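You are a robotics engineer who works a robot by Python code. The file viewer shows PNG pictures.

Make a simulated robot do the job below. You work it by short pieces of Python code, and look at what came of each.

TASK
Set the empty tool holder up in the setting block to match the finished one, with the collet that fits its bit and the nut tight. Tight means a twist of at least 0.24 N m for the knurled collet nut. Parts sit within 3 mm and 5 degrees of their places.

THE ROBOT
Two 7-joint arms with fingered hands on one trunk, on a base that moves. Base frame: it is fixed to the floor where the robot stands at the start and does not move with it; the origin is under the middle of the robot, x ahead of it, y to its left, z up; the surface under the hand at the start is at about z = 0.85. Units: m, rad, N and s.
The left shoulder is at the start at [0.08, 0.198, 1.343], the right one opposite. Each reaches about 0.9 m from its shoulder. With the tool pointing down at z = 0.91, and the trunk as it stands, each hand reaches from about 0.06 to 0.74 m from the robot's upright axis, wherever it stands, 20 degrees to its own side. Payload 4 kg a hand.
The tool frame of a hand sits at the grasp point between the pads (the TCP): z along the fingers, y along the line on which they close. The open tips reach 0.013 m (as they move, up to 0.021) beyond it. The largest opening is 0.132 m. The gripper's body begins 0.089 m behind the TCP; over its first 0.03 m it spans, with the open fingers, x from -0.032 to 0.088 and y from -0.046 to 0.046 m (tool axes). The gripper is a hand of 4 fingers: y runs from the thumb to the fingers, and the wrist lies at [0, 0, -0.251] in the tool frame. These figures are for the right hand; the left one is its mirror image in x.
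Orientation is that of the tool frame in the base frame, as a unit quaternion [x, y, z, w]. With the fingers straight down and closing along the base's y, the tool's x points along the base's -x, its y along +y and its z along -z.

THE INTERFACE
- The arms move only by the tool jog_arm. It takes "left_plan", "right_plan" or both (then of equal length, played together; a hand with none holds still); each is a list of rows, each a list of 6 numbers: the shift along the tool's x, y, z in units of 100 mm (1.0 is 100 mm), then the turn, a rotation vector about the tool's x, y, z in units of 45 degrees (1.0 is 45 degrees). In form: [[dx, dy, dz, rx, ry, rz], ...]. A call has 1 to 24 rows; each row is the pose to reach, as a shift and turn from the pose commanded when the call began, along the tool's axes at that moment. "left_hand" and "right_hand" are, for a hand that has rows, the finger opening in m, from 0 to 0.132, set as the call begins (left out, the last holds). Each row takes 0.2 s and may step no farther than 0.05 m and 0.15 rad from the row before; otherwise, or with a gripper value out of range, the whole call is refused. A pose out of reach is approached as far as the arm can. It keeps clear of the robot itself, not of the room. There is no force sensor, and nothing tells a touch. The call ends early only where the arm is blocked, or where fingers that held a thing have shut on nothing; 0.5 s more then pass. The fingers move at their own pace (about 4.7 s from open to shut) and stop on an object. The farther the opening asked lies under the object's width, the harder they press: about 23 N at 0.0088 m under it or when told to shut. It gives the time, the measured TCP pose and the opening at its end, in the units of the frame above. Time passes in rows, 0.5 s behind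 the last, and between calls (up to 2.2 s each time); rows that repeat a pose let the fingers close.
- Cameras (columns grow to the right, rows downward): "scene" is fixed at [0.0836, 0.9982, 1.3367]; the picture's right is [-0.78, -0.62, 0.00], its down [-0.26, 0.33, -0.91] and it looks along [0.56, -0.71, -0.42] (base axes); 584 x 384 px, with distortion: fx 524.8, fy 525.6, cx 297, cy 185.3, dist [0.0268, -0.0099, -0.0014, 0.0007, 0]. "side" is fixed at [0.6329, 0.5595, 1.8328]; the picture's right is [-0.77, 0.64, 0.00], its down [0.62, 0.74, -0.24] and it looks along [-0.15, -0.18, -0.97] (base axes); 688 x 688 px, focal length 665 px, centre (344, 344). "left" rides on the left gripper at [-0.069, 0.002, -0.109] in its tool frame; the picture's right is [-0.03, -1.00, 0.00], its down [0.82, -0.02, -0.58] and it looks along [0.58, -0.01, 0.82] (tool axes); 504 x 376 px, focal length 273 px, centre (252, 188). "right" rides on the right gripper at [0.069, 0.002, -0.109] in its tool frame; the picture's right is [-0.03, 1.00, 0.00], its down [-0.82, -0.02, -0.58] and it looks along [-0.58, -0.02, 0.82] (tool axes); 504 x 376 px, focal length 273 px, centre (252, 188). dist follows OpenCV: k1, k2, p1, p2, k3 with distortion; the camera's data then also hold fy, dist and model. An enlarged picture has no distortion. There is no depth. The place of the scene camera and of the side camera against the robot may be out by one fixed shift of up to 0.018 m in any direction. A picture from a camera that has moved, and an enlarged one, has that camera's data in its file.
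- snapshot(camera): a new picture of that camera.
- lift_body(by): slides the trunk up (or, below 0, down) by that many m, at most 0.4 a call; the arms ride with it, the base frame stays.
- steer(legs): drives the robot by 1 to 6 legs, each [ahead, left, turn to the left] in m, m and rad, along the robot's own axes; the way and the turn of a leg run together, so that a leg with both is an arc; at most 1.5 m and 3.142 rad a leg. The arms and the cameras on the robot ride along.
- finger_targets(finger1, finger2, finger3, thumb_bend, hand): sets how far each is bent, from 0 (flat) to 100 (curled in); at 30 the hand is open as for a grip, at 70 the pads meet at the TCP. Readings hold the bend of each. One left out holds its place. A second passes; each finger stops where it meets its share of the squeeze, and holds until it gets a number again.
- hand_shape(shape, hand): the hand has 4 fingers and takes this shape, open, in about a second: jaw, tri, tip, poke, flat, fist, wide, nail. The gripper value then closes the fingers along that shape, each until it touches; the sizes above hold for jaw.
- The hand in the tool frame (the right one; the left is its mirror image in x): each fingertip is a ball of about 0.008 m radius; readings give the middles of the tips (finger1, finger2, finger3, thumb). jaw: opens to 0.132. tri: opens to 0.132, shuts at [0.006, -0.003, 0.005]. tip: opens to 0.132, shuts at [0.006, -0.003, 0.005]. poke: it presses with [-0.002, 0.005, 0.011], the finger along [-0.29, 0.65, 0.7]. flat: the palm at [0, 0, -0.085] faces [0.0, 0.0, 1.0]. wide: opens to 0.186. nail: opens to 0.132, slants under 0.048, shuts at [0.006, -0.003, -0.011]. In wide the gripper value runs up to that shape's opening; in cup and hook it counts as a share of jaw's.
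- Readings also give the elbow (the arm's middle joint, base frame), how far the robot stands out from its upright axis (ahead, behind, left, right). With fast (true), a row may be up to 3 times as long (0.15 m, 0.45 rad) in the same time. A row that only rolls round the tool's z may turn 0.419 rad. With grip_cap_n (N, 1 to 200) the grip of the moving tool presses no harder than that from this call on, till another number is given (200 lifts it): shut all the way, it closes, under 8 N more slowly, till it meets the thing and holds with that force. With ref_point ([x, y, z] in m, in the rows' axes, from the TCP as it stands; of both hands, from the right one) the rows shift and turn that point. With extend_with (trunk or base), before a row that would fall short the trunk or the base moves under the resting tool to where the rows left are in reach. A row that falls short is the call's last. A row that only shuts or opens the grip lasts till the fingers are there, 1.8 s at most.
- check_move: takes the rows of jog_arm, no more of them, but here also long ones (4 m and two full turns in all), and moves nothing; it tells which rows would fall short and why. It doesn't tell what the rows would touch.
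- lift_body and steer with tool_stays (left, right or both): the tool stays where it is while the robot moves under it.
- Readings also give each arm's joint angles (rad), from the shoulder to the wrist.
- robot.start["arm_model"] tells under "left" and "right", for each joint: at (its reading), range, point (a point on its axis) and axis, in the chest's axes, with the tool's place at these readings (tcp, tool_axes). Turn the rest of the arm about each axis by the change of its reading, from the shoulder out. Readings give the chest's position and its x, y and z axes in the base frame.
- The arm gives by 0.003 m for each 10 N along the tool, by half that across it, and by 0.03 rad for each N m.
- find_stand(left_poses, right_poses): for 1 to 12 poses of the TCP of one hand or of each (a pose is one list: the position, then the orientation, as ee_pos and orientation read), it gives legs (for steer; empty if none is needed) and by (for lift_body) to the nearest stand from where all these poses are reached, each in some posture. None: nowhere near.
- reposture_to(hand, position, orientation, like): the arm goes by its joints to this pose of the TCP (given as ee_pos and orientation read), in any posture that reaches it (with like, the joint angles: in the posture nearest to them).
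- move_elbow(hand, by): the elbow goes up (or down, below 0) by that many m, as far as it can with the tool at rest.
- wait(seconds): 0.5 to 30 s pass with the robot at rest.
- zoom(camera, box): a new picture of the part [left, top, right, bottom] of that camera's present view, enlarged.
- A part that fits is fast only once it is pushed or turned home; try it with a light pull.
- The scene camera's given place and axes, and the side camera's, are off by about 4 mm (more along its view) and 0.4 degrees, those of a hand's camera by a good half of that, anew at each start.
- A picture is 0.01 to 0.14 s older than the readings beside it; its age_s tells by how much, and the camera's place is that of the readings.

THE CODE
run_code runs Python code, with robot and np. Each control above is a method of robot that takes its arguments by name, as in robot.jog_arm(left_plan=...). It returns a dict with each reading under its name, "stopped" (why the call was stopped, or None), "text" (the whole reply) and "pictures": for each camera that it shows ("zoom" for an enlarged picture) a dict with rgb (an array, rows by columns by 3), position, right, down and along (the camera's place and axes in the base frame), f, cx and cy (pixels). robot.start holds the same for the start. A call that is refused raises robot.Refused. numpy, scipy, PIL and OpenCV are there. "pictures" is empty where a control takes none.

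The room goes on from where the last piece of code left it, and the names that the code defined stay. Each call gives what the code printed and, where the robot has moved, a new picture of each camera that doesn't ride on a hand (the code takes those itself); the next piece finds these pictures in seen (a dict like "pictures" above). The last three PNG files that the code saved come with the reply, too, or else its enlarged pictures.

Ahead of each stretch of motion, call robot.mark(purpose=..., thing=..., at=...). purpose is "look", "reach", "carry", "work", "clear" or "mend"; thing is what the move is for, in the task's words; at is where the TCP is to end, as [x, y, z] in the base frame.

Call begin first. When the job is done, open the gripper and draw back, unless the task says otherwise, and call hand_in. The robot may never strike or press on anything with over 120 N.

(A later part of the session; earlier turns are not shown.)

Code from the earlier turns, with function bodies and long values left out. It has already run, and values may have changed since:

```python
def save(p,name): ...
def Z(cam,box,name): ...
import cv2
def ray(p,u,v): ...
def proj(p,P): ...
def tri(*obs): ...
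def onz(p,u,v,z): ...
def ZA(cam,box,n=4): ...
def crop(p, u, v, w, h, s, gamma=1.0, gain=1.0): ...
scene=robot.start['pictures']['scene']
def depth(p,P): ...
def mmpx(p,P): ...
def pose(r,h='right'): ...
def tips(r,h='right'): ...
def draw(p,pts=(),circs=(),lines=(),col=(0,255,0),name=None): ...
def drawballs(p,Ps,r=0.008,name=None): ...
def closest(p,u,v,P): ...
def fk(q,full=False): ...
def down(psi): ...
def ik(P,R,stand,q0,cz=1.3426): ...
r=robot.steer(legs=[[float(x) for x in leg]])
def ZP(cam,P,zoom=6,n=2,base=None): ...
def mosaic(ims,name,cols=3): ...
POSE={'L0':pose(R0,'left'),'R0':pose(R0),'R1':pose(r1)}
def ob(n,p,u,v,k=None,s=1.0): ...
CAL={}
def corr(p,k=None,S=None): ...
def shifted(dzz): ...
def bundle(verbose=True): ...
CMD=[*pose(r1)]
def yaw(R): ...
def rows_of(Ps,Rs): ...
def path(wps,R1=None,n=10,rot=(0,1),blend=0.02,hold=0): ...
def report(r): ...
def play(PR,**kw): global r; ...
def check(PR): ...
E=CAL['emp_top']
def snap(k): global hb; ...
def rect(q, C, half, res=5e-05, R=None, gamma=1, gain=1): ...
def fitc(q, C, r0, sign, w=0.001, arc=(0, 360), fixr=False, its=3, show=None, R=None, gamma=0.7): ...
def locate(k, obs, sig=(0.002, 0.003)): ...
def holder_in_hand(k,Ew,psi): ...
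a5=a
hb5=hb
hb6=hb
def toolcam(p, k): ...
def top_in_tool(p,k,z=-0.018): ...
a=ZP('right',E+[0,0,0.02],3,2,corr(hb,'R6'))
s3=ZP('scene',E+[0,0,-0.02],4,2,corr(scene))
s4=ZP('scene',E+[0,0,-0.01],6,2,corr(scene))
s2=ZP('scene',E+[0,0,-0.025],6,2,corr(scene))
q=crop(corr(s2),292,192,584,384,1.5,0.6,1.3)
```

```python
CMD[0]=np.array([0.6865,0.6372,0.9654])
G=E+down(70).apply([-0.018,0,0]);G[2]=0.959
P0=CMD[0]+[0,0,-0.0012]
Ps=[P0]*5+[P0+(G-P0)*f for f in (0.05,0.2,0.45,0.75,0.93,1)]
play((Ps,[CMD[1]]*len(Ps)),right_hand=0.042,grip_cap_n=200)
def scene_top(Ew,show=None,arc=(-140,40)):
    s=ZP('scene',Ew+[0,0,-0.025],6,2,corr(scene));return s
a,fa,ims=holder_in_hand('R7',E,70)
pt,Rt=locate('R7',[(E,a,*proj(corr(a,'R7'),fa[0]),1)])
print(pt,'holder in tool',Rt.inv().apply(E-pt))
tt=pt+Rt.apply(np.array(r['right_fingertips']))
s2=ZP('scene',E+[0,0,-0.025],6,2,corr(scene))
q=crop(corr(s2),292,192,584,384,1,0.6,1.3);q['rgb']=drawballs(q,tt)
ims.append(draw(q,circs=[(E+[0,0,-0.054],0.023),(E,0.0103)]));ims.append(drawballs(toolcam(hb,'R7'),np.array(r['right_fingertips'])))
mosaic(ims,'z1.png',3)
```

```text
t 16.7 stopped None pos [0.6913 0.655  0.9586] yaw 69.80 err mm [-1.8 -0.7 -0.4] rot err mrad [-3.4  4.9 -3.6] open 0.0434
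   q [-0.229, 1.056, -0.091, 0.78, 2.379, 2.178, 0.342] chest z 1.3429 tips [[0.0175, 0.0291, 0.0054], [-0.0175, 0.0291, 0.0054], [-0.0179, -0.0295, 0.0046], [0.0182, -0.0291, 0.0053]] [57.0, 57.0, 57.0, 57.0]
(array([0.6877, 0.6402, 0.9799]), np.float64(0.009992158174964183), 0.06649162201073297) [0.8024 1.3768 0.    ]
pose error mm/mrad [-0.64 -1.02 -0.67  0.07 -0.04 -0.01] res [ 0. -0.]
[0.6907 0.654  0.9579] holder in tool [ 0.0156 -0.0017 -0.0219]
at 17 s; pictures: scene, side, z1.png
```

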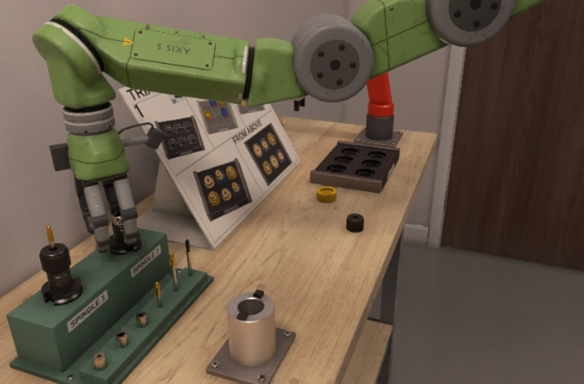

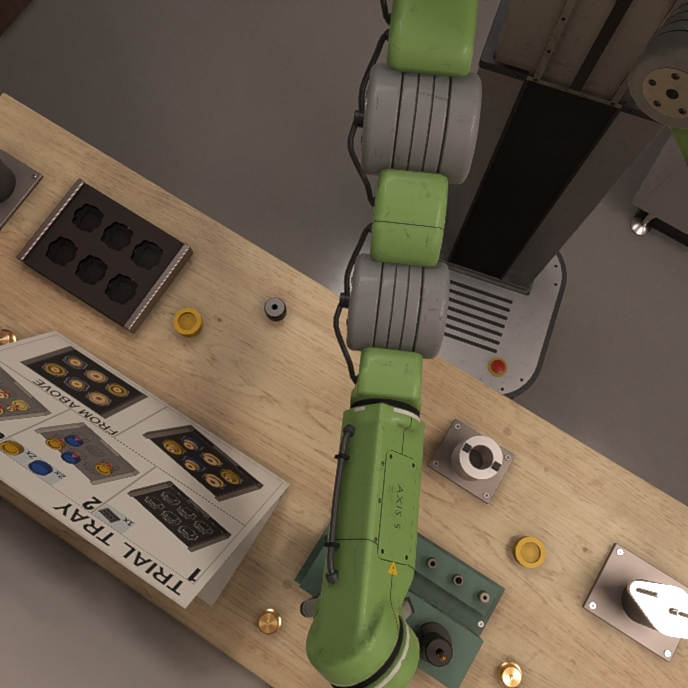

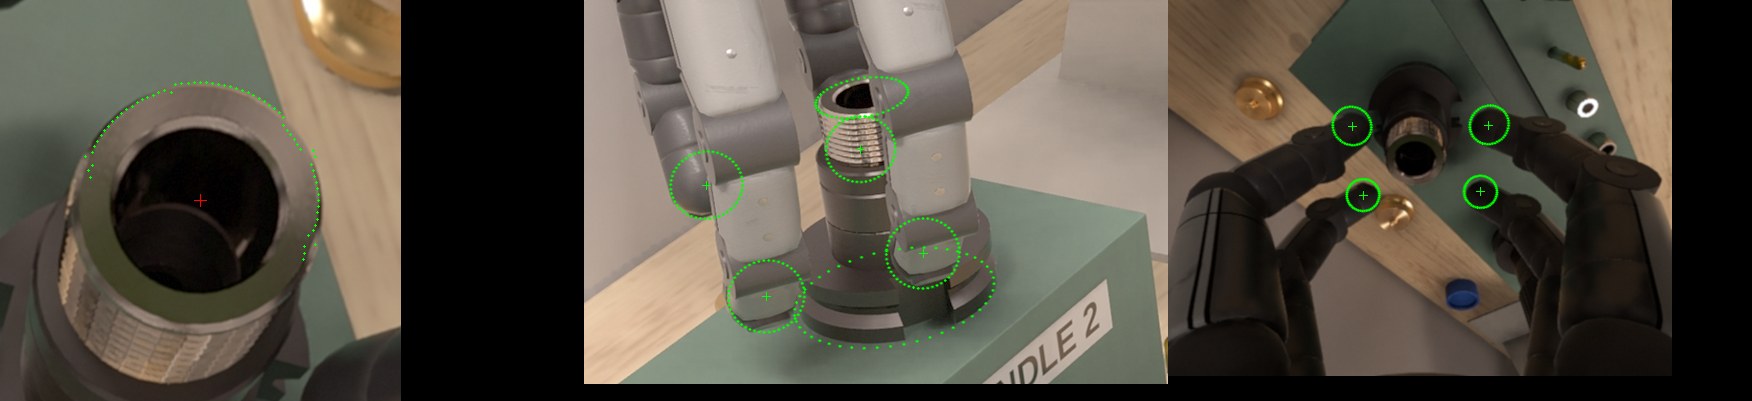

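```python
CMD[0]=pt.copy()
play(path([pt+Rt.apply([-0.0024,-0.0017,0])+[0,0,0.0005]],n=1,hold=5),right_hand=0.010)
snap('R8');a=ZP('right',E,3,2,corr(hb,'R8'));a8=a;hb8=hb
print(top_in_tool(a,'R8',-0.022))
s2=ZP('scene',E+[0,0,-0.025],6,2,corr(scene))
q=crop(corr(s2),292,192,584,384,1,0.6,1.3)
mosaic([draw(q,circs=[(E+[0,0,-0.054],0.023),(E,0.0103)]),draw(crop(toolcam(a,'R8'),252,188,504,376,1,0.6),circs=[([0.018,0,-0.022],0.0103)]),drawballs(toolcam(hb,'R8'),np.array(r['right_fingertips']))],'z1.png',3)
```

```text
t 18.1 stopped None pos [0.6939 0.659  0.9618] yaw 70.05 err mm [0.8 3.4 3.4] rot err mrad [0.  0.  0.9] open 0.0195
   q [-0.229, 1.086, -0.103, 0.749, 2.398, 2.147, 0.361] chest z 1.3424 tips [[0.0187, 0.0141, 0.0034], [-0.0183, 0.0052, 0.0003], [-0.018, -0.0046, -0.0001], [0.0184, -0.0155, 0.0031]] [67.0, 72.0, 73.0, 64.0]
(array([ 0.0078,  0.0005, -0.0316]), (array([ 0.0004,  0.0004, -0.022 ]), np.float64(0.011602372507855115), 0.2731096056922868))
at 18 s; pictures: scene, side, z1.png
```

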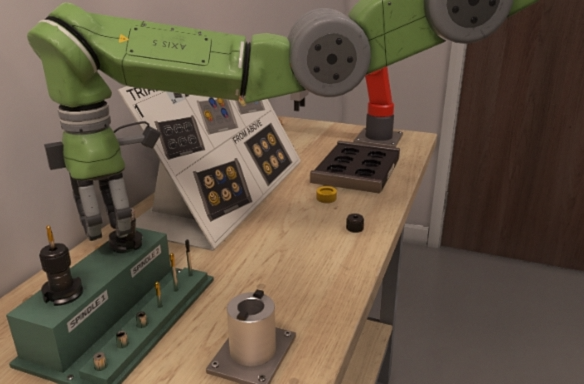

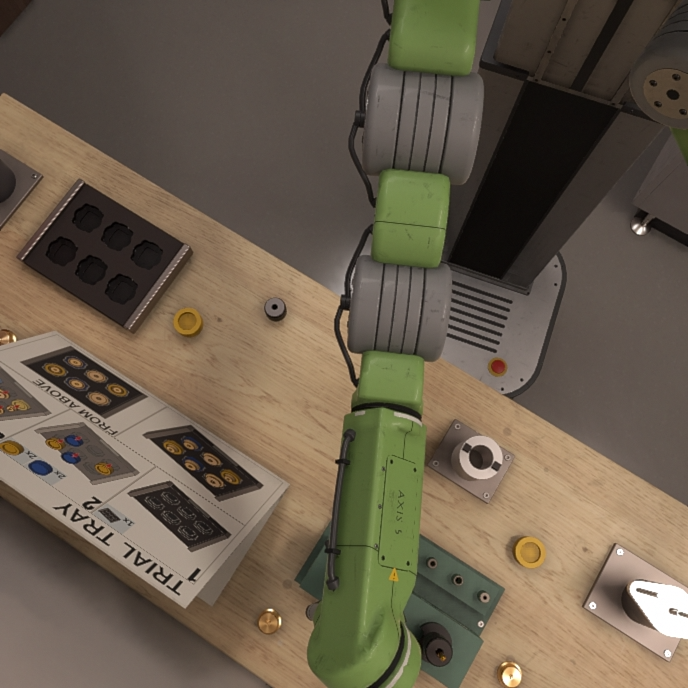

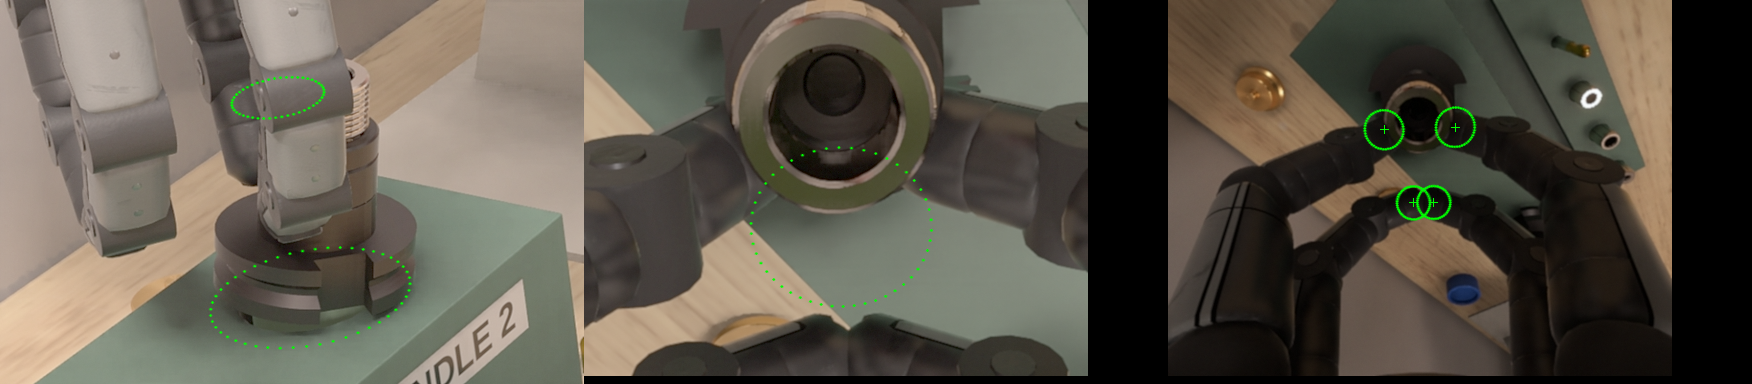

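```python
qt=toolcam(hb,'R8')
a=ZP('right',[0.024,0,-0.005],2.5,3,qt)
s2=ZP('scene',E+[0,0,-0.025],6,3,corr(scene))
f=fitc(toolcam(a,'R8'),[0.03,0,-0.022],0.0072,1,0.003,its=4);print(f)
mosaic([crop(s2,320,192,384,384,2,0.55,1.3)['rgb'],drawballs(crop(toolcam(a,'R8'),252,188,400,376,2,0.55,1.5),np.array(r['right_fingertips'])[[0,3]])],'z1.png',2)
print(r['text'])
```

```text
(array([ 0.0319, -0.0005, -0.022 ]), np.float64(0.00733035033290131), 0.14333281982203788)
time: 18.1
left_ee_pos: [-0.0137, 0.862, 0.9864]
left_orientation: [-0.26, 0.966, -0.001, -0.001]
left_gripper_width: 0.1319
left_shape: jaw
left_bend: [30.0, 30.0, 30.0, 30.0]
left_fingertips: [[-0.0177, 0.0743, 0.0048], [0.0182, 0.0736, 0.005], [0.0181, -0.074, 0.0053], [-0.0178, -0.0742, 0.0049]]
left_joint angles: [1.255, -0.876, 1.552, 1.384, 1.848, 2.861, 2.162]
left_elbow: [0.0453, 0.5814, 1.1265]
right_ee_pos: [0.6939, 0.659, 0.9618]
right_orientation: [-0.574, 0.819, 0.0, 0.0]
right_gripper_width: 0.0195
right_shape: jaw
right_bend: [67.0, 72.0, 73.0, 64.0]
right_fingertips: [[0.0187, 0.0141, 0.0034], [-0.0183, 0.0052, 0.0003], [-0.018, -0.0046, -0.0001], [0.0184, -0.0155, 0.0031]]
right_joint angles: [-0.229, 1.086, -0.103, 0.749, 2.398, 2.147, 0.361]
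right_elbow: [0.4691, 0.4465, 1.2021]
right joints allow a turn about the tool's z of: [2.618, -3.316]
trunk travel left (down, up): [-0.752, 0.088]
robot x, y, heading: [0.0803, 0.3633, 0.527]
stands out: [0.74, 0.275, 0.558, 0.277]
chest position: [0.0783, 0.3692, 1.3424]
chest axes: [[0.864, 0.5035, -0.0025], [-0.5035, 0.864, -0.0014], [0.0015, 0.0025, 1.0]]
at 18 s; pictures: z1.png
```

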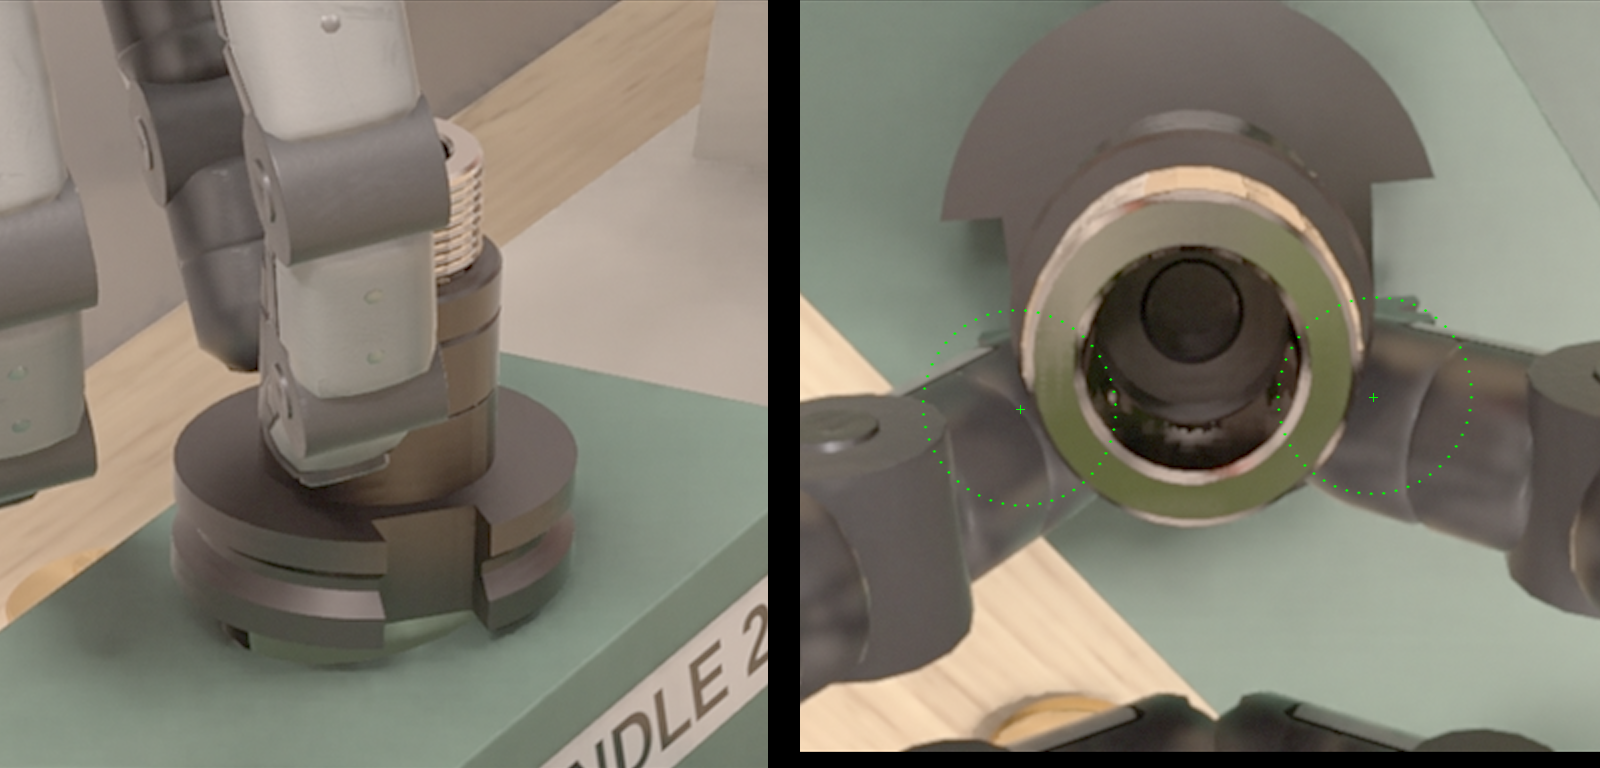

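```python
robot.mark(purpose='mend',thing='empty tool holder',at=[0.687,0.639,0.941])
CMD[0]=np.array([0.6935,0.6565,0.9595])
P0=CMD[0].copy();G=np.array([E[0]+0.0005,E[1]+0.0003,0.958])
Ps=[P0]*3+[P0+(G-P0)*f for f in (0.05,0.2,0.45,0.75,0.93,1)]
play((Ps,[CMD[1]]*len(Ps)),right_hand=0.049)
snap('R9');qt=toolcam(hb,'R9')
a=ZP('right',[0.0,0,-0.0],2.5,3,qt)
print(top_in_tool(a,'R9',-0.022))
s2=ZP('scene',E+[0,0,-0.025],6,2,corr(scene))
q=crop(corr(s2),292,192,584,384,1.5,0.6,1.3);q['rgb']=drawballs(q,tips(r))
mosaic([draw(q,circs=[(E+[0,0,-0.054],0.023),(E,0.0103)]),draw(crop(toolcam(a,'R9'),252,188,504,376,1.5,0.6),circs=[([0.0,0,-0.022],0.0103),([0,0,0.018],0.023)])],'z1.png',3)
```

```text
t 21.2 stopped None pos [0.6874 0.6405 0.9582] yaw 69.89 err mm [-0.   1.4  0.2] rot err mrad [-2.3  3.3 -1.9] open 0.0486
   q [-0.215, 0.96, -0.038, 0.89, 2.314, 2.281, 0.264] chest z 1.3424 tips [[0.0175, 0.0326, 0.0048], [-0.0172, 0.0315, 0.0059], [-0.0177, -0.0322, 0.0049], [0.0181, -0.0328, 0.0049]] [55.0, 55.0, 55.0, 55.0]
(array([ 0.0015,  0.0002, -0.0213]), (array([ 0.0021,  0.0002, -0.022 ]), np.float64(0.010159834583233211), 0.08378362550171686))
at 21 s; pictures: scene, side, z1.png
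```

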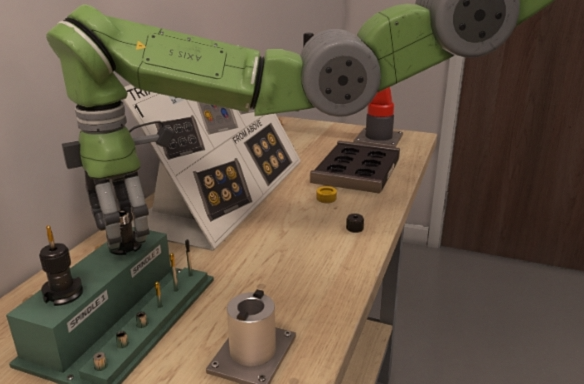

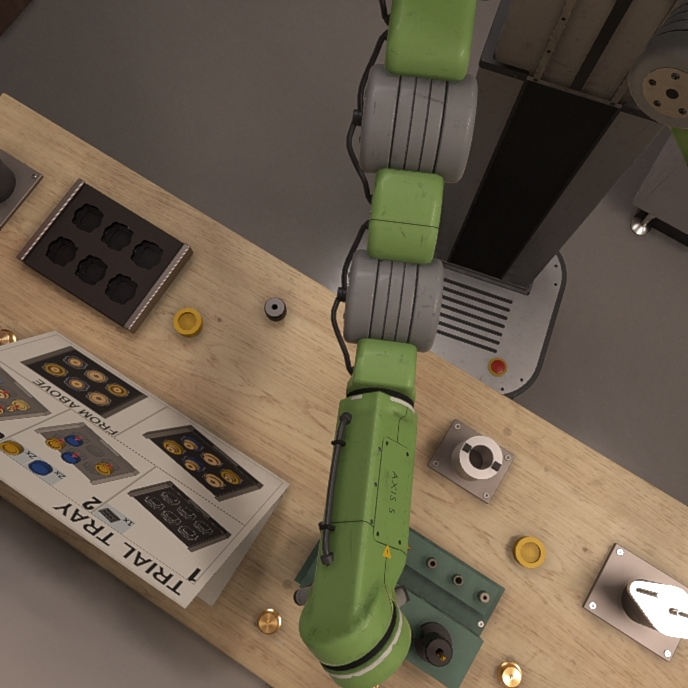

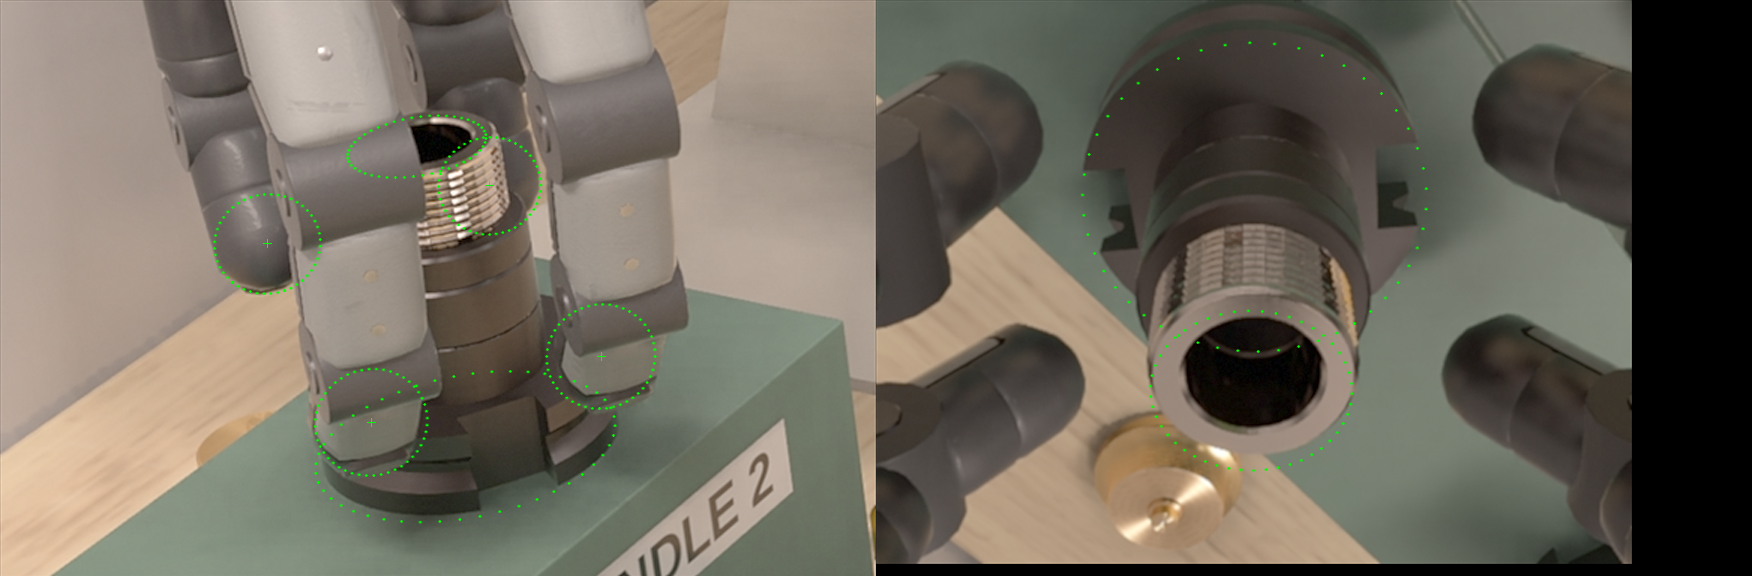

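```python
def dtool(v):return CMD[0]+CMD[1].apply(v)
play(path([dtool([0.002,0,0.0172])],n=4))
snap('R10');qt=toolcam(hb,'R10')
a=ZP('right',[0.0,0,-0.02],2,3,qt)
tp_=top_in_tool(a,'R10',-0.039);print(tp_)
s2=ZP('scene',E+[0,0,-0.035],6,2,corr(scene))
q=crop(corr(s2),292,192,584,384,1.5,0.6,1.3);q['rgb']=drawballs(q,tips(r))
mosaic([draw(q,circs=[(E+[0,0,-0.040],0.023),(E,0.0103)]),draw(crop(toolcam(a,'R10'),252,188,504,376,1.5,0.6),circs=[(tp_[0],0.0103),([0,0,0.0],0.023)])],'z1.png',3)
```

```text
t 22.3 stopped None pos [0.6873 0.6383 0.9413] yaw 69.89 err mm [0.6 1.1 0.5] rot err mrad [-3.9  2.1 -1.9] open 0.0486
   q [-0.211, 0.96, -0.065, 0.871, 2.36, 2.21, 0.307] chest z 1.3424 tips [[0.0175, 0.0326, 0.0048], [-0.0172, 0.0315, 0.0059], [-0.0177, -0.0322, 0.0049], [0.0181, -0.0328, 0.0049]] [55.0, 55.0, 55.0, 55.0]
(array([-0.0014,  0.0009, -0.0368]), (array([ 0.0007,  0.0009, -0.039 ]), np.float64(0.009914473561692297), 0.057558715304734796))
at 22 s; pictures: scene, side, z1.png
```

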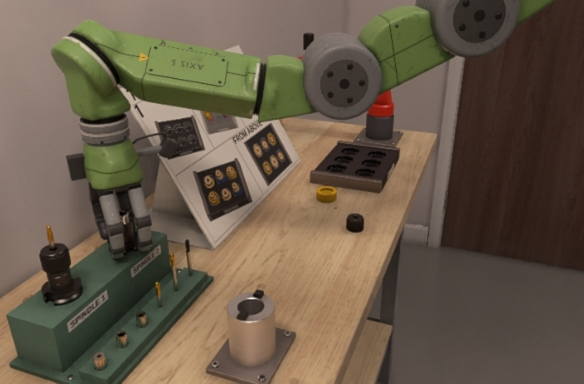

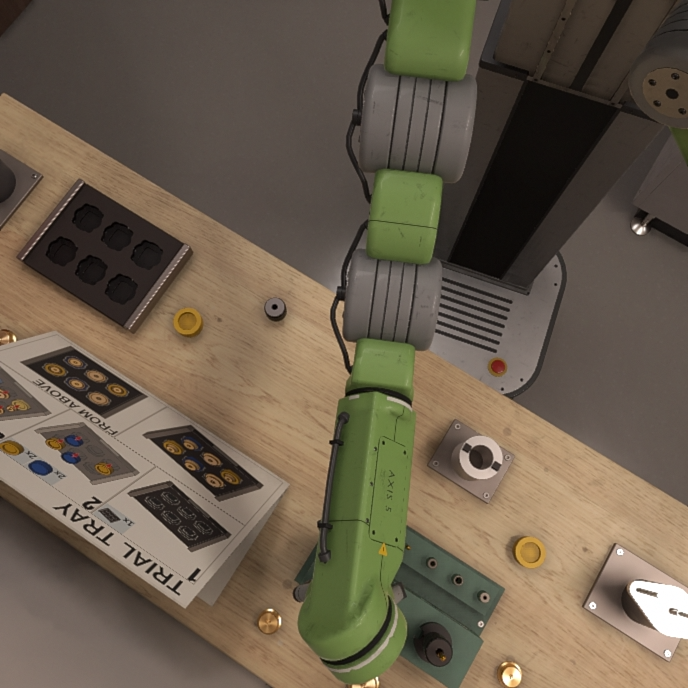

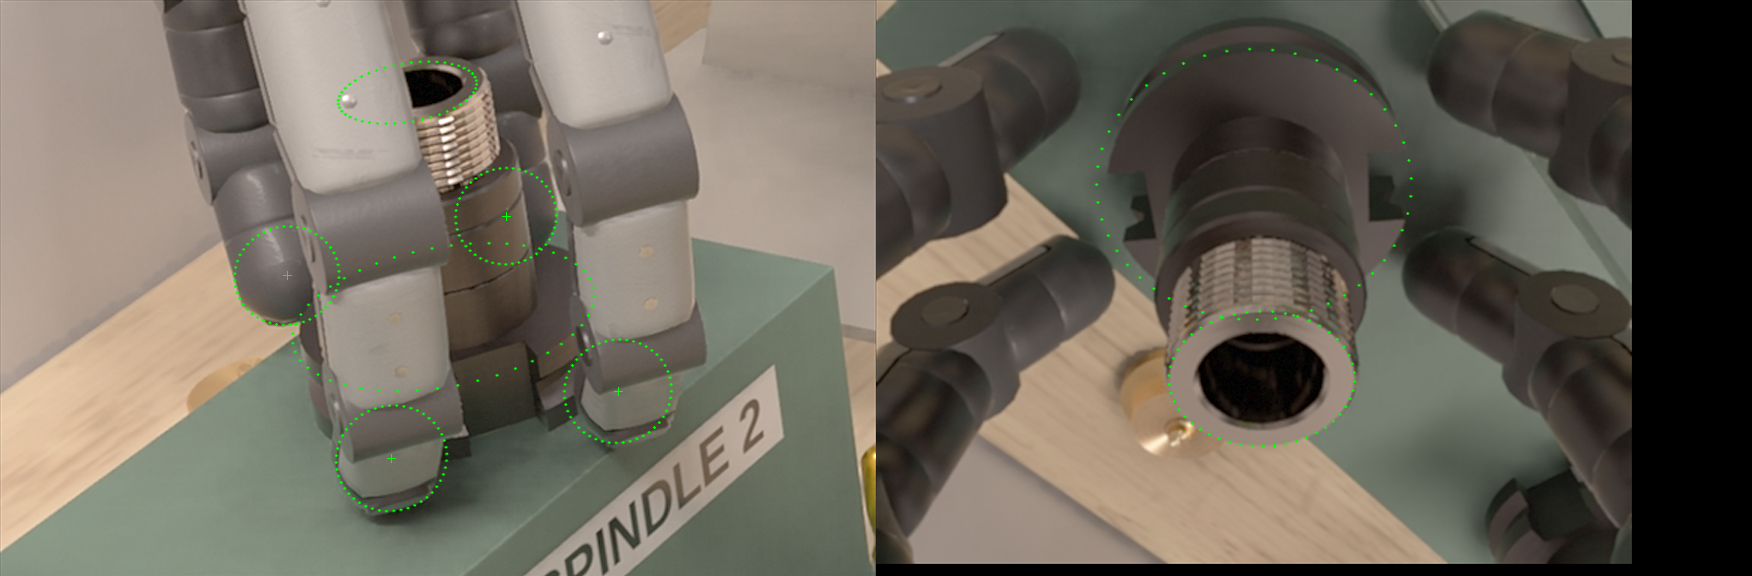

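```python
play(path([dtool([-0.0003,0.0007,0.0018])],n=1,hold=4),right_hand=0.0,grip_cap_n=20)
snap('R11');qt=toolcam(hb,'R11')
a=ZP('right',[0.0,0,-0.02],2,3,qt);a11=a
tp_=top_in_tool(a,'R11',-0.039);print(tp_)
s2=ZP('scene',E+[0,0,-0.035],6,2,corr(scene))
q=crop(corr(s2),292,192,584,384,1.5,0.6,1.3);q['rgb']=drawballs(q,tips(r))
mosaic([draw(q,circs=[(E+[0,0,-0.040],0.023),(E,0.0103)]),draw(crop(toolcam(a,'R11'),252,188,504,376,1.5,0.6),circs=[(tp_[0],0.0103),([0,0,0.0],0.023)])],'z1.png',3)
ft=np.abs(np.array(r['right_fingertips'])[:,1])
if ft.min()>0.017 and ft.max()<0.028 and abs(tp_[0][0])<0.004:
    robot.mark(purpose='carry',thing='empty tool holder',at=[0.450,0.6265,0.940])
    play(path([CMD[0]+[0,0,0.014]],n=4))
    snap('R12');qt=toolcam(hb,'R12')
    a=ZP('right',[0.0,0,-0.02],2,3,qt)
    tp_=top_in_tool(a,'R12',-0.039);print(tp_)
    s2=ZP('scene',E+[0,0,-0.03],6,2,corr(scene))
    mosaic([crop(s2,292,192,584,384,1.5,0.6,1.3)['rgb'],draw(crop(toolcam(a,'R12'),252,188,504,376,1.5,0.6),circs=[(tp_[0],0.0103),([0,0,0.0],0.023)])],'z2.png',3)
```

```text
t 23.8 stopped None pos [0.6874 0.6387 0.9393] yaw 69.96 err mm [1.2 0.9 0.3] rot err mrad [-3.9  2.1 -0.8] open 0.0287
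   q [-0.213, 0.956, -0.065, 0.873, 2.361, 2.204, 0.311] chest z 1.3424 tips [[0.0182, 0.0208, 0.0046], [-0.018, 0.021, 0.0039], [-0.0177, -0.0209, 0.0039], [0.0182, -0.0211, 0.0056]] [62.0, 63.0, 63.0, 61.0]
(array([-0.0008,  0.0016, -0.0396]), (array([-0.0014,  0.0015, -0.039 ]), np.float64(0.010345878549010307), 0.10358778491649859))
t 25.1 stopped None pos [0.6859 0.64   0.9526] yaw 69.89 err mm [-0.3  2.2 -0.4] rot err mrad [-1.1  1.6 -1.9] open 0.0246
   q [-0.213, 0.946, -0.035, 0.897, 2.32, 2.274, 0.267] chest z 1.3437 tips [[0.0189, 0.0187, 0.004], [-0.0181, 0.0144, 0.0037], [-0.0182, -0.0186, 0.004], [0.019, -0.013, 0.0016]] [63.0, 67.0, 64.0, 64.0]
(array([-0.0193,  0.0006, -0.0174]), (array([ 0.001 ,  0.0006, -0.039 ]), np.float64(0.007748768099535808), 0.31142012691054605))
at 25 s; pictures: scene, side, z1.png, z2.png
```

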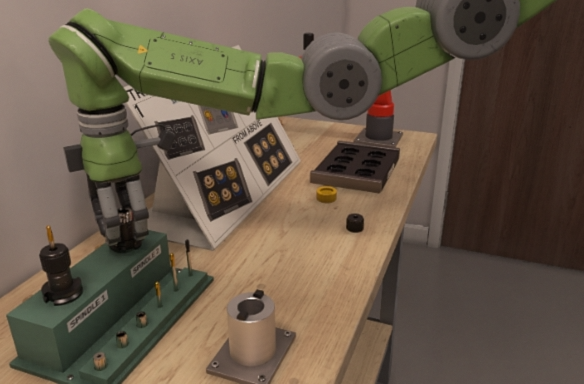

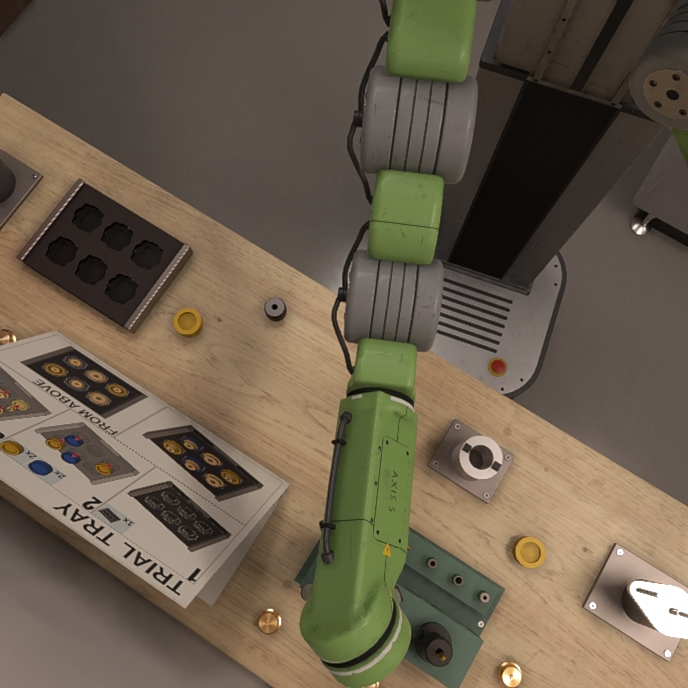

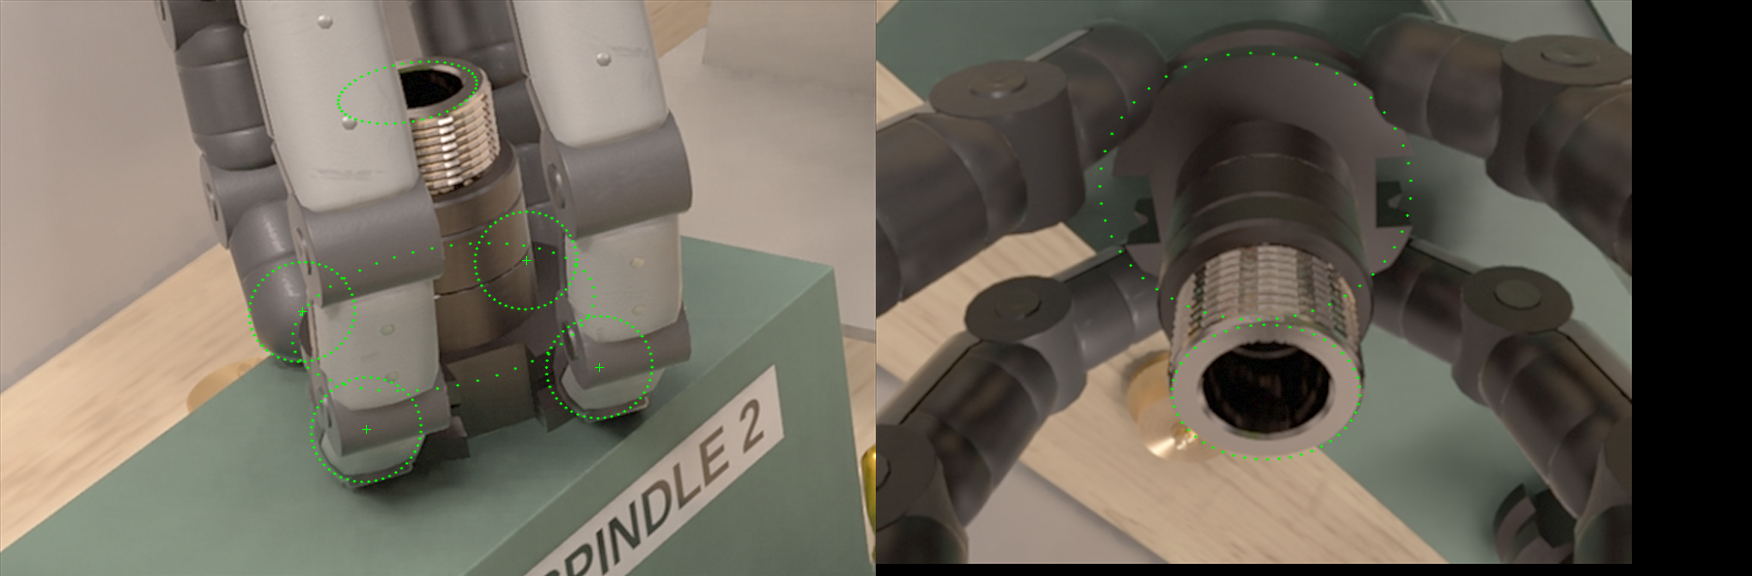

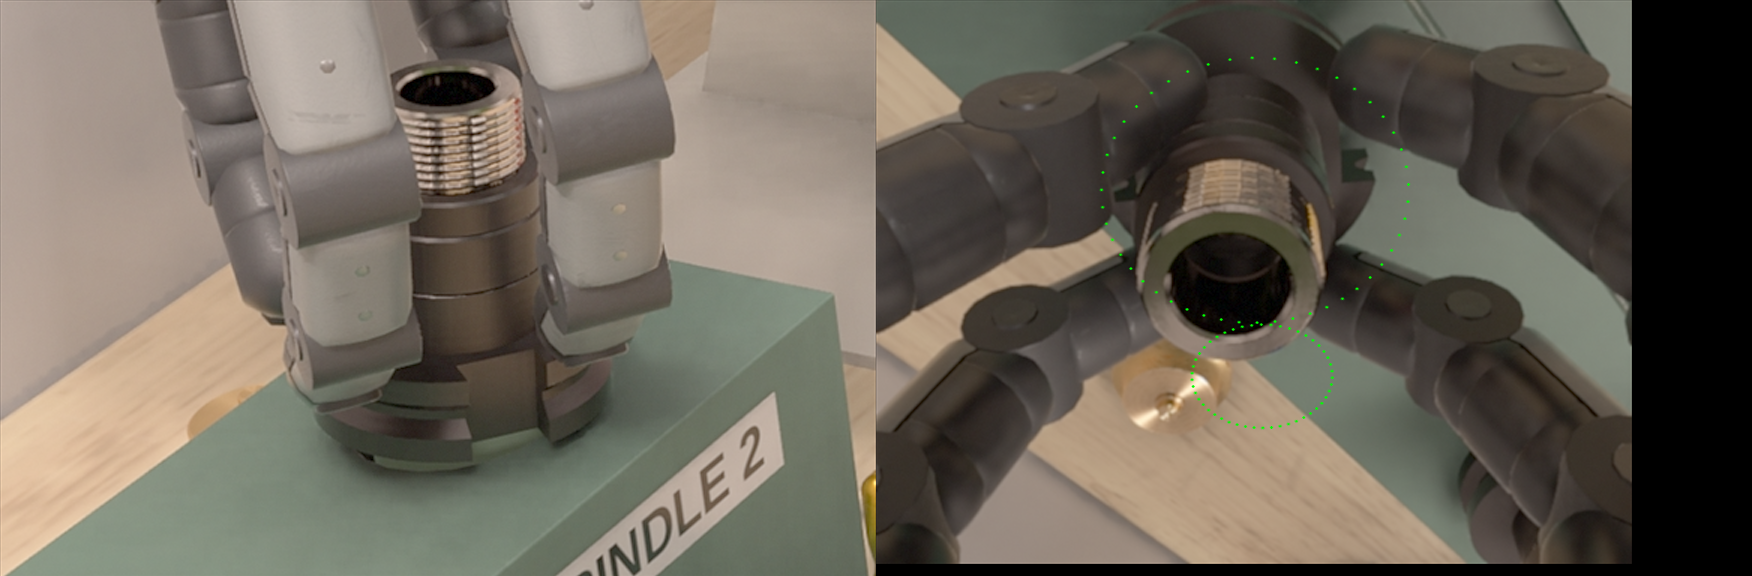

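```python
robot.mark(purpose='mend',thing='empty tool holder',at=[0.687,0.639,0.954])
play(path([dtool([0.0005,0,-0.0015])],n=1,hold=2),right_hand=0.032,grip_cap_n=200)
snap('R13');qt=toolcam(hb,'R13')
a=ZP('right',[0.0,0,-0.01],2.5,3,qt)
tp_=top_in_tool(a,'R13',-0.026);print(tp_)
s2=ZP('scene',E+[0,0,-0.03],6,2,corr(scene))
q=crop(corr(s2),292,192,584,384,1.5,0.6,1.3);q['rgb']=drawballs(q,tips(r))
mosaic([draw(q,circs=[(E+[0,0,-0.040],0.023),(E,0.0103)]),draw(crop(toolcam(a,'R13'),252,188,504,376,1.5,0.6),circs=[(tp_[0],0.0103),([0,0,0.014],0.023)])],'z1.png',3)
```

```text
t 26.2 stopped None pos [0.6862 0.6383 0.955 ] yaw 69.89 err mm [0.2 1.  0.5] rot err mrad [-3.9  2.1 -1.9] open 0.0331
   q [-0.213, 0.951, -0.037, 0.892, 2.32, 2.272, 0.269] chest z 1.3428 tips [[0.0177, 0.0239, 0.004], [-0.0177, 0.0245, 0.0045], [-0.0181, -0.0239, 0.0045], [0.019, -0.0238, 0.0053]] [60.0, 60.0, 60.0, 60.0]
(array([-0.0008,  0.0002, -0.0249]), (array([ 0.0001,  0.0002, -0.026 ]), np.float64(0.010107194028348098), 0.06628664028390276))
at 26 s; pictures: scene, side, z1.png
```

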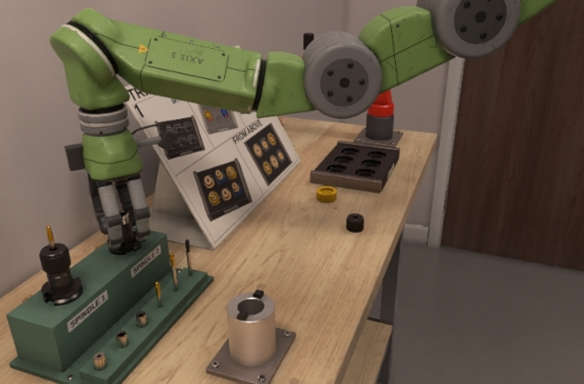

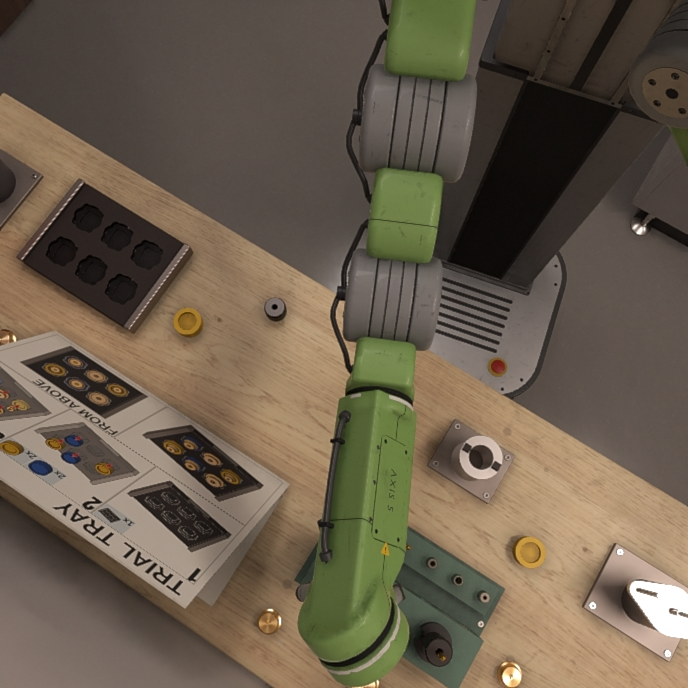

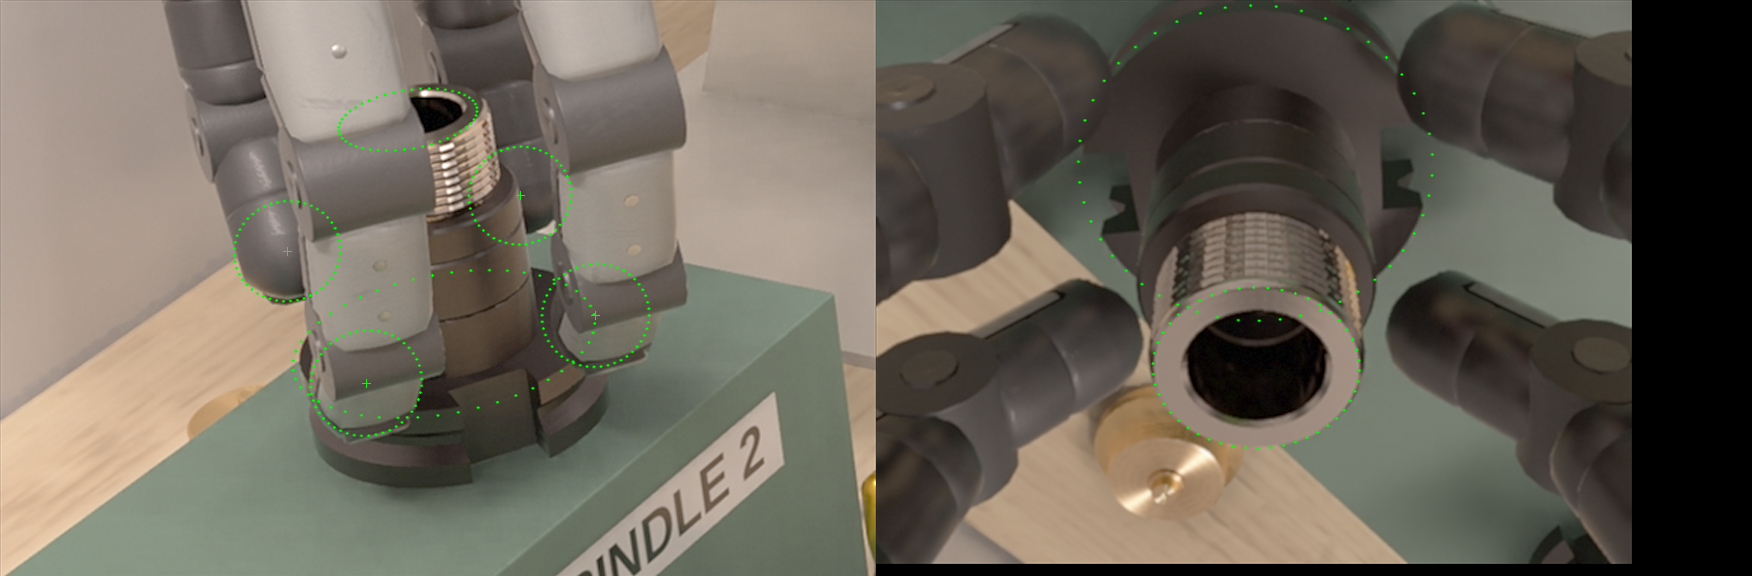

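```python
def inhand(k,z):
    snap(k);qt=toolcam(hb,k)
    a=ZP('right',[0.0,0,-0.01],2.5,2,qt)
    t=top_in_tool(a,k,z);print('   top in tool',t)
    s2=ZP('scene',E+[0,0,-0.025],6,2,corr(scene))
    return [draw(crop(corr(s2),292,192,400,384,1,0.6,1.3),circs=[(E+[0,0,-0.040],0.023),(E,0.0103)]),draw(crop(toolcam(a,k),252,188,400,376,1,0.6),circs=[(t[0],0.0103),([0,0,0.015],0.023)])]
play(path([dtool([0,0,0.0005])],n=1,hold=6),right_hand=0.0)
ims=inhand('R14',-0.025)
robot.mark(purpose='carry',thing='empty tool holder',at=[0.450,0.6265,0.956])
play(path([CMD[0]+[0,0,0.012]],n=3))
ims+=inhand('R15',-0.023)
r=robot.wait(seconds=1.0);report(r)
ims+=inhand('R16',-0.022)
mosaic(ims[0::2]+ims[1::2],'z1.png',3)
```

```text
t 29.1 stopped None pos [0.6869 0.6384 0.9541] yaw 69.89 err mm [0.9 1.1 0.1] rot err mrad [-3.9  2.1 -1.9] open 0.0
   q [-0.213, 0.949, -0.037, 0.892, 2.32, 2.272, 0.269] chest z 1.3428 tips [[0.0184, 0.0049, 0.0054], [-0.0171, 0.0034, 0.0032], [-0.018, -0.006, 0.0051], [0.0188, -0.0052, 0.003]] [71.0, 72.0, 71.0, 72.0]
   top in tool (array([-0.0006,  0.0008, -0.0259]), (array([-0.0013,  0.0008, -0.025 ]), np.float64(0.010360951085000765), 0.03503506660182398))
t 30.1 stopped None pos [0.6858 0.6391 0.9647] yaw 69.89 err mm [-0.2  1.8 -1.3] rot err mrad [-3.9  2.1 -1.9] open 0.0
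   q [-0.215, 0.944, -0.014, 0.906, 2.283, 2.327, 0.234] chest z 1.343 tips [[0.0179, 0.0008, 0.0026], [-0.018, 0.0019, 0.0018], [-0.018, -0.0043, 0.0044], [0.0188, -0.0052, 0.003]] [74.0, 73.0, 72.0, 70.0]
   top in tool (array([-0.0008, -0.0018, -0.0183]), (array([ 0.0027, -0.0016, -0.023 ]), np.float64(0.009691175054222024), 0.07427143617111213))
t 31.1 stopped None pos [0.6857 0.6391 0.9649] yaw 69.89 err mm [-0.3  1.8 -1.1] rot err mrad [-3.9  2.1 -1.9] open 0.0
   q [-0.215, 0.944, -0.014, 0.906, 2.283, 2.327, 0.232] chest z 1.3431 tips [[0.0176, -0.0005, 0.002], [-0.018, 0.0019, 0.0018], [-0.0183, -0.0048, 0.0043], [0.0187, -0.0066, 0.0047]] [74.0, 73.0, 72.0, 70.0]
   top in tool (array([-0.0008, -0.0025, -0.0178]), (array([ 0.0023, -0.0023, -0.022 ]), np.float64(0.00974978627075793), 0.09743909259477337))
at 31 s; pictures: scene, side, z1.png
```

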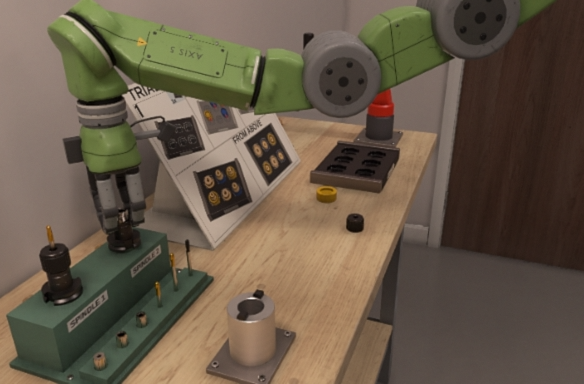

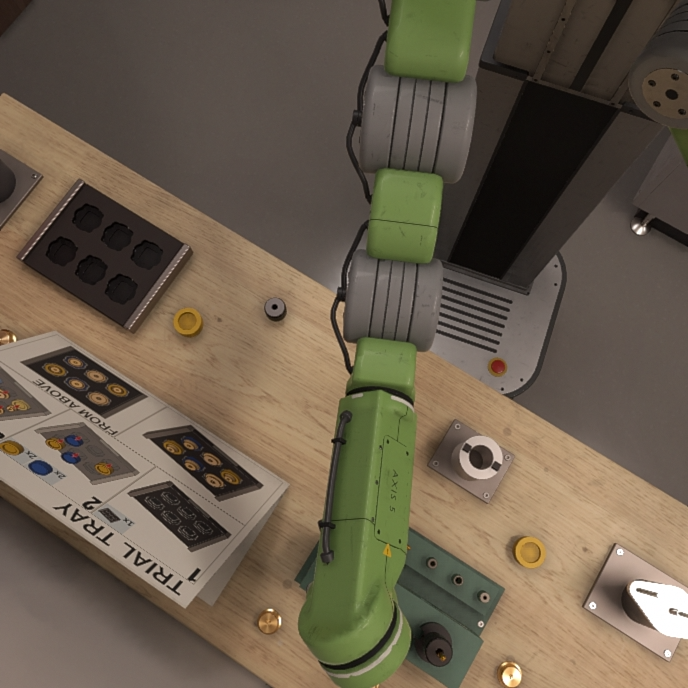

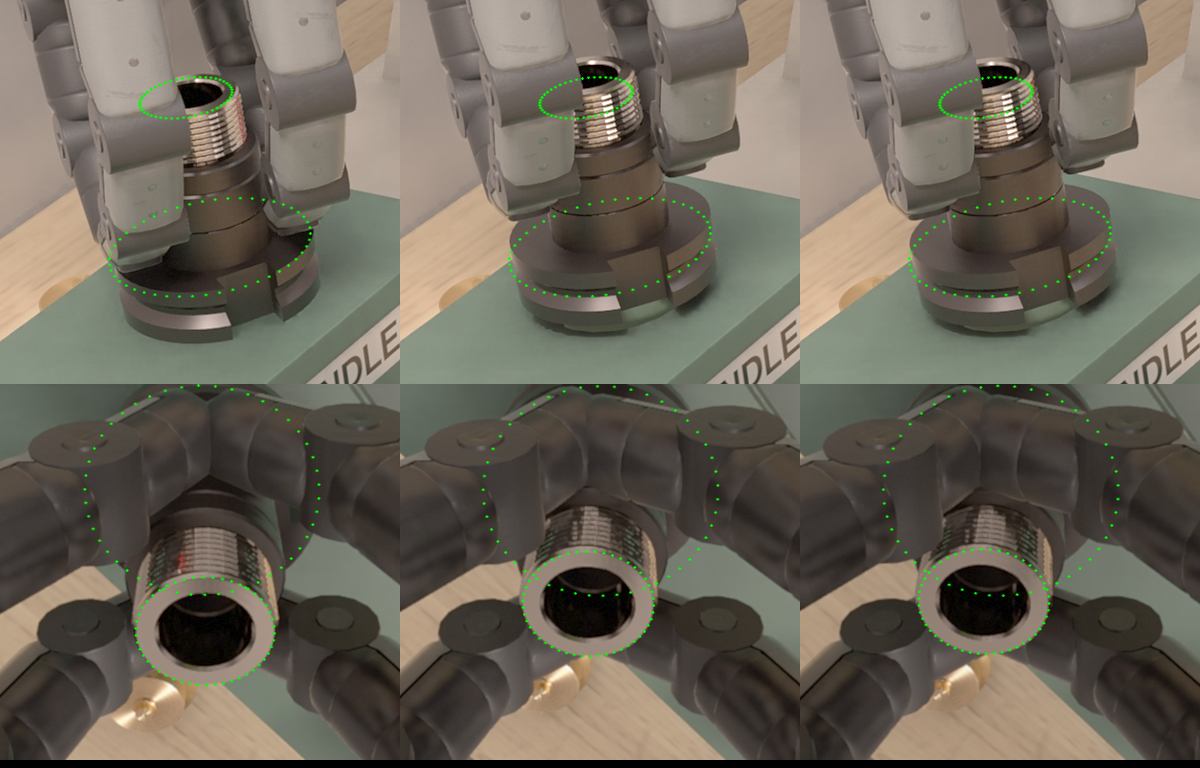

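```python
play(path([CMD[0]+[-0.001,0,0.012]],n=3))
ims=inhand('R17',-0.016)
r=robot.wait(seconds=1.0);report(r)
ims+=inhand('R18',-0.015)
mosaic(ims[0::2]+ims[1::2],'z1.png',2)
```

```text
t 32.2 stopped None pos [0.6851 0.6411 0.9784] yaw 69.89 err mm [0.1 3.8 0.4] rot err mrad [-3.9  2.1 -1.9] open 0.0
   q [-0.216, 0.944, 0.012, 0.913, 2.243, 2.384, 0.195] chest z 1.3431 tips [[0.0176, -0.0005, 0.002], [-0.0182, 0.0009, 0.0021], [-0.0178, -0.0039, 0.0044], [0.0187, -0.0066, 0.0047]] [74.0, 73.0, 72.0, 70.0]
   top in tool (array([ 0.0054, -0.0011, -0.0193]), (array([ 0.003 , -0.0011, -0.016 ]), np.float64(0.010647022318463125), 0.2916160969997465))
t 33.2 stopped None pos [0.6851 0.641  0.9784] yaw 69.89 err mm [0.1 3.7 0.4] rot err mrad [-3.9  2.1 -1.9] open 0.0
   q [-0.215, 0.944, 0.012, 0.913, 2.243, 2.384, 0.195] chest z 1.3431 tips [[0.0176, -0.0005, 0.002], [-0.0182, 0.0009, 0.0021], [-0.0178, -0.0039, 0.0044], [0.0187, -0.0066, 0.0047]] [74.0, 73.0, 72.0, 70.0]
   top in tool (array([ 0.0035, -0.0011, -0.0176]), (array([ 0.0016, -0.0011, -0.015 ]), np.float64(0.010558863234913984), 0.3013344289237284))
at 33 s; pictures: scene, side, z1.png
```

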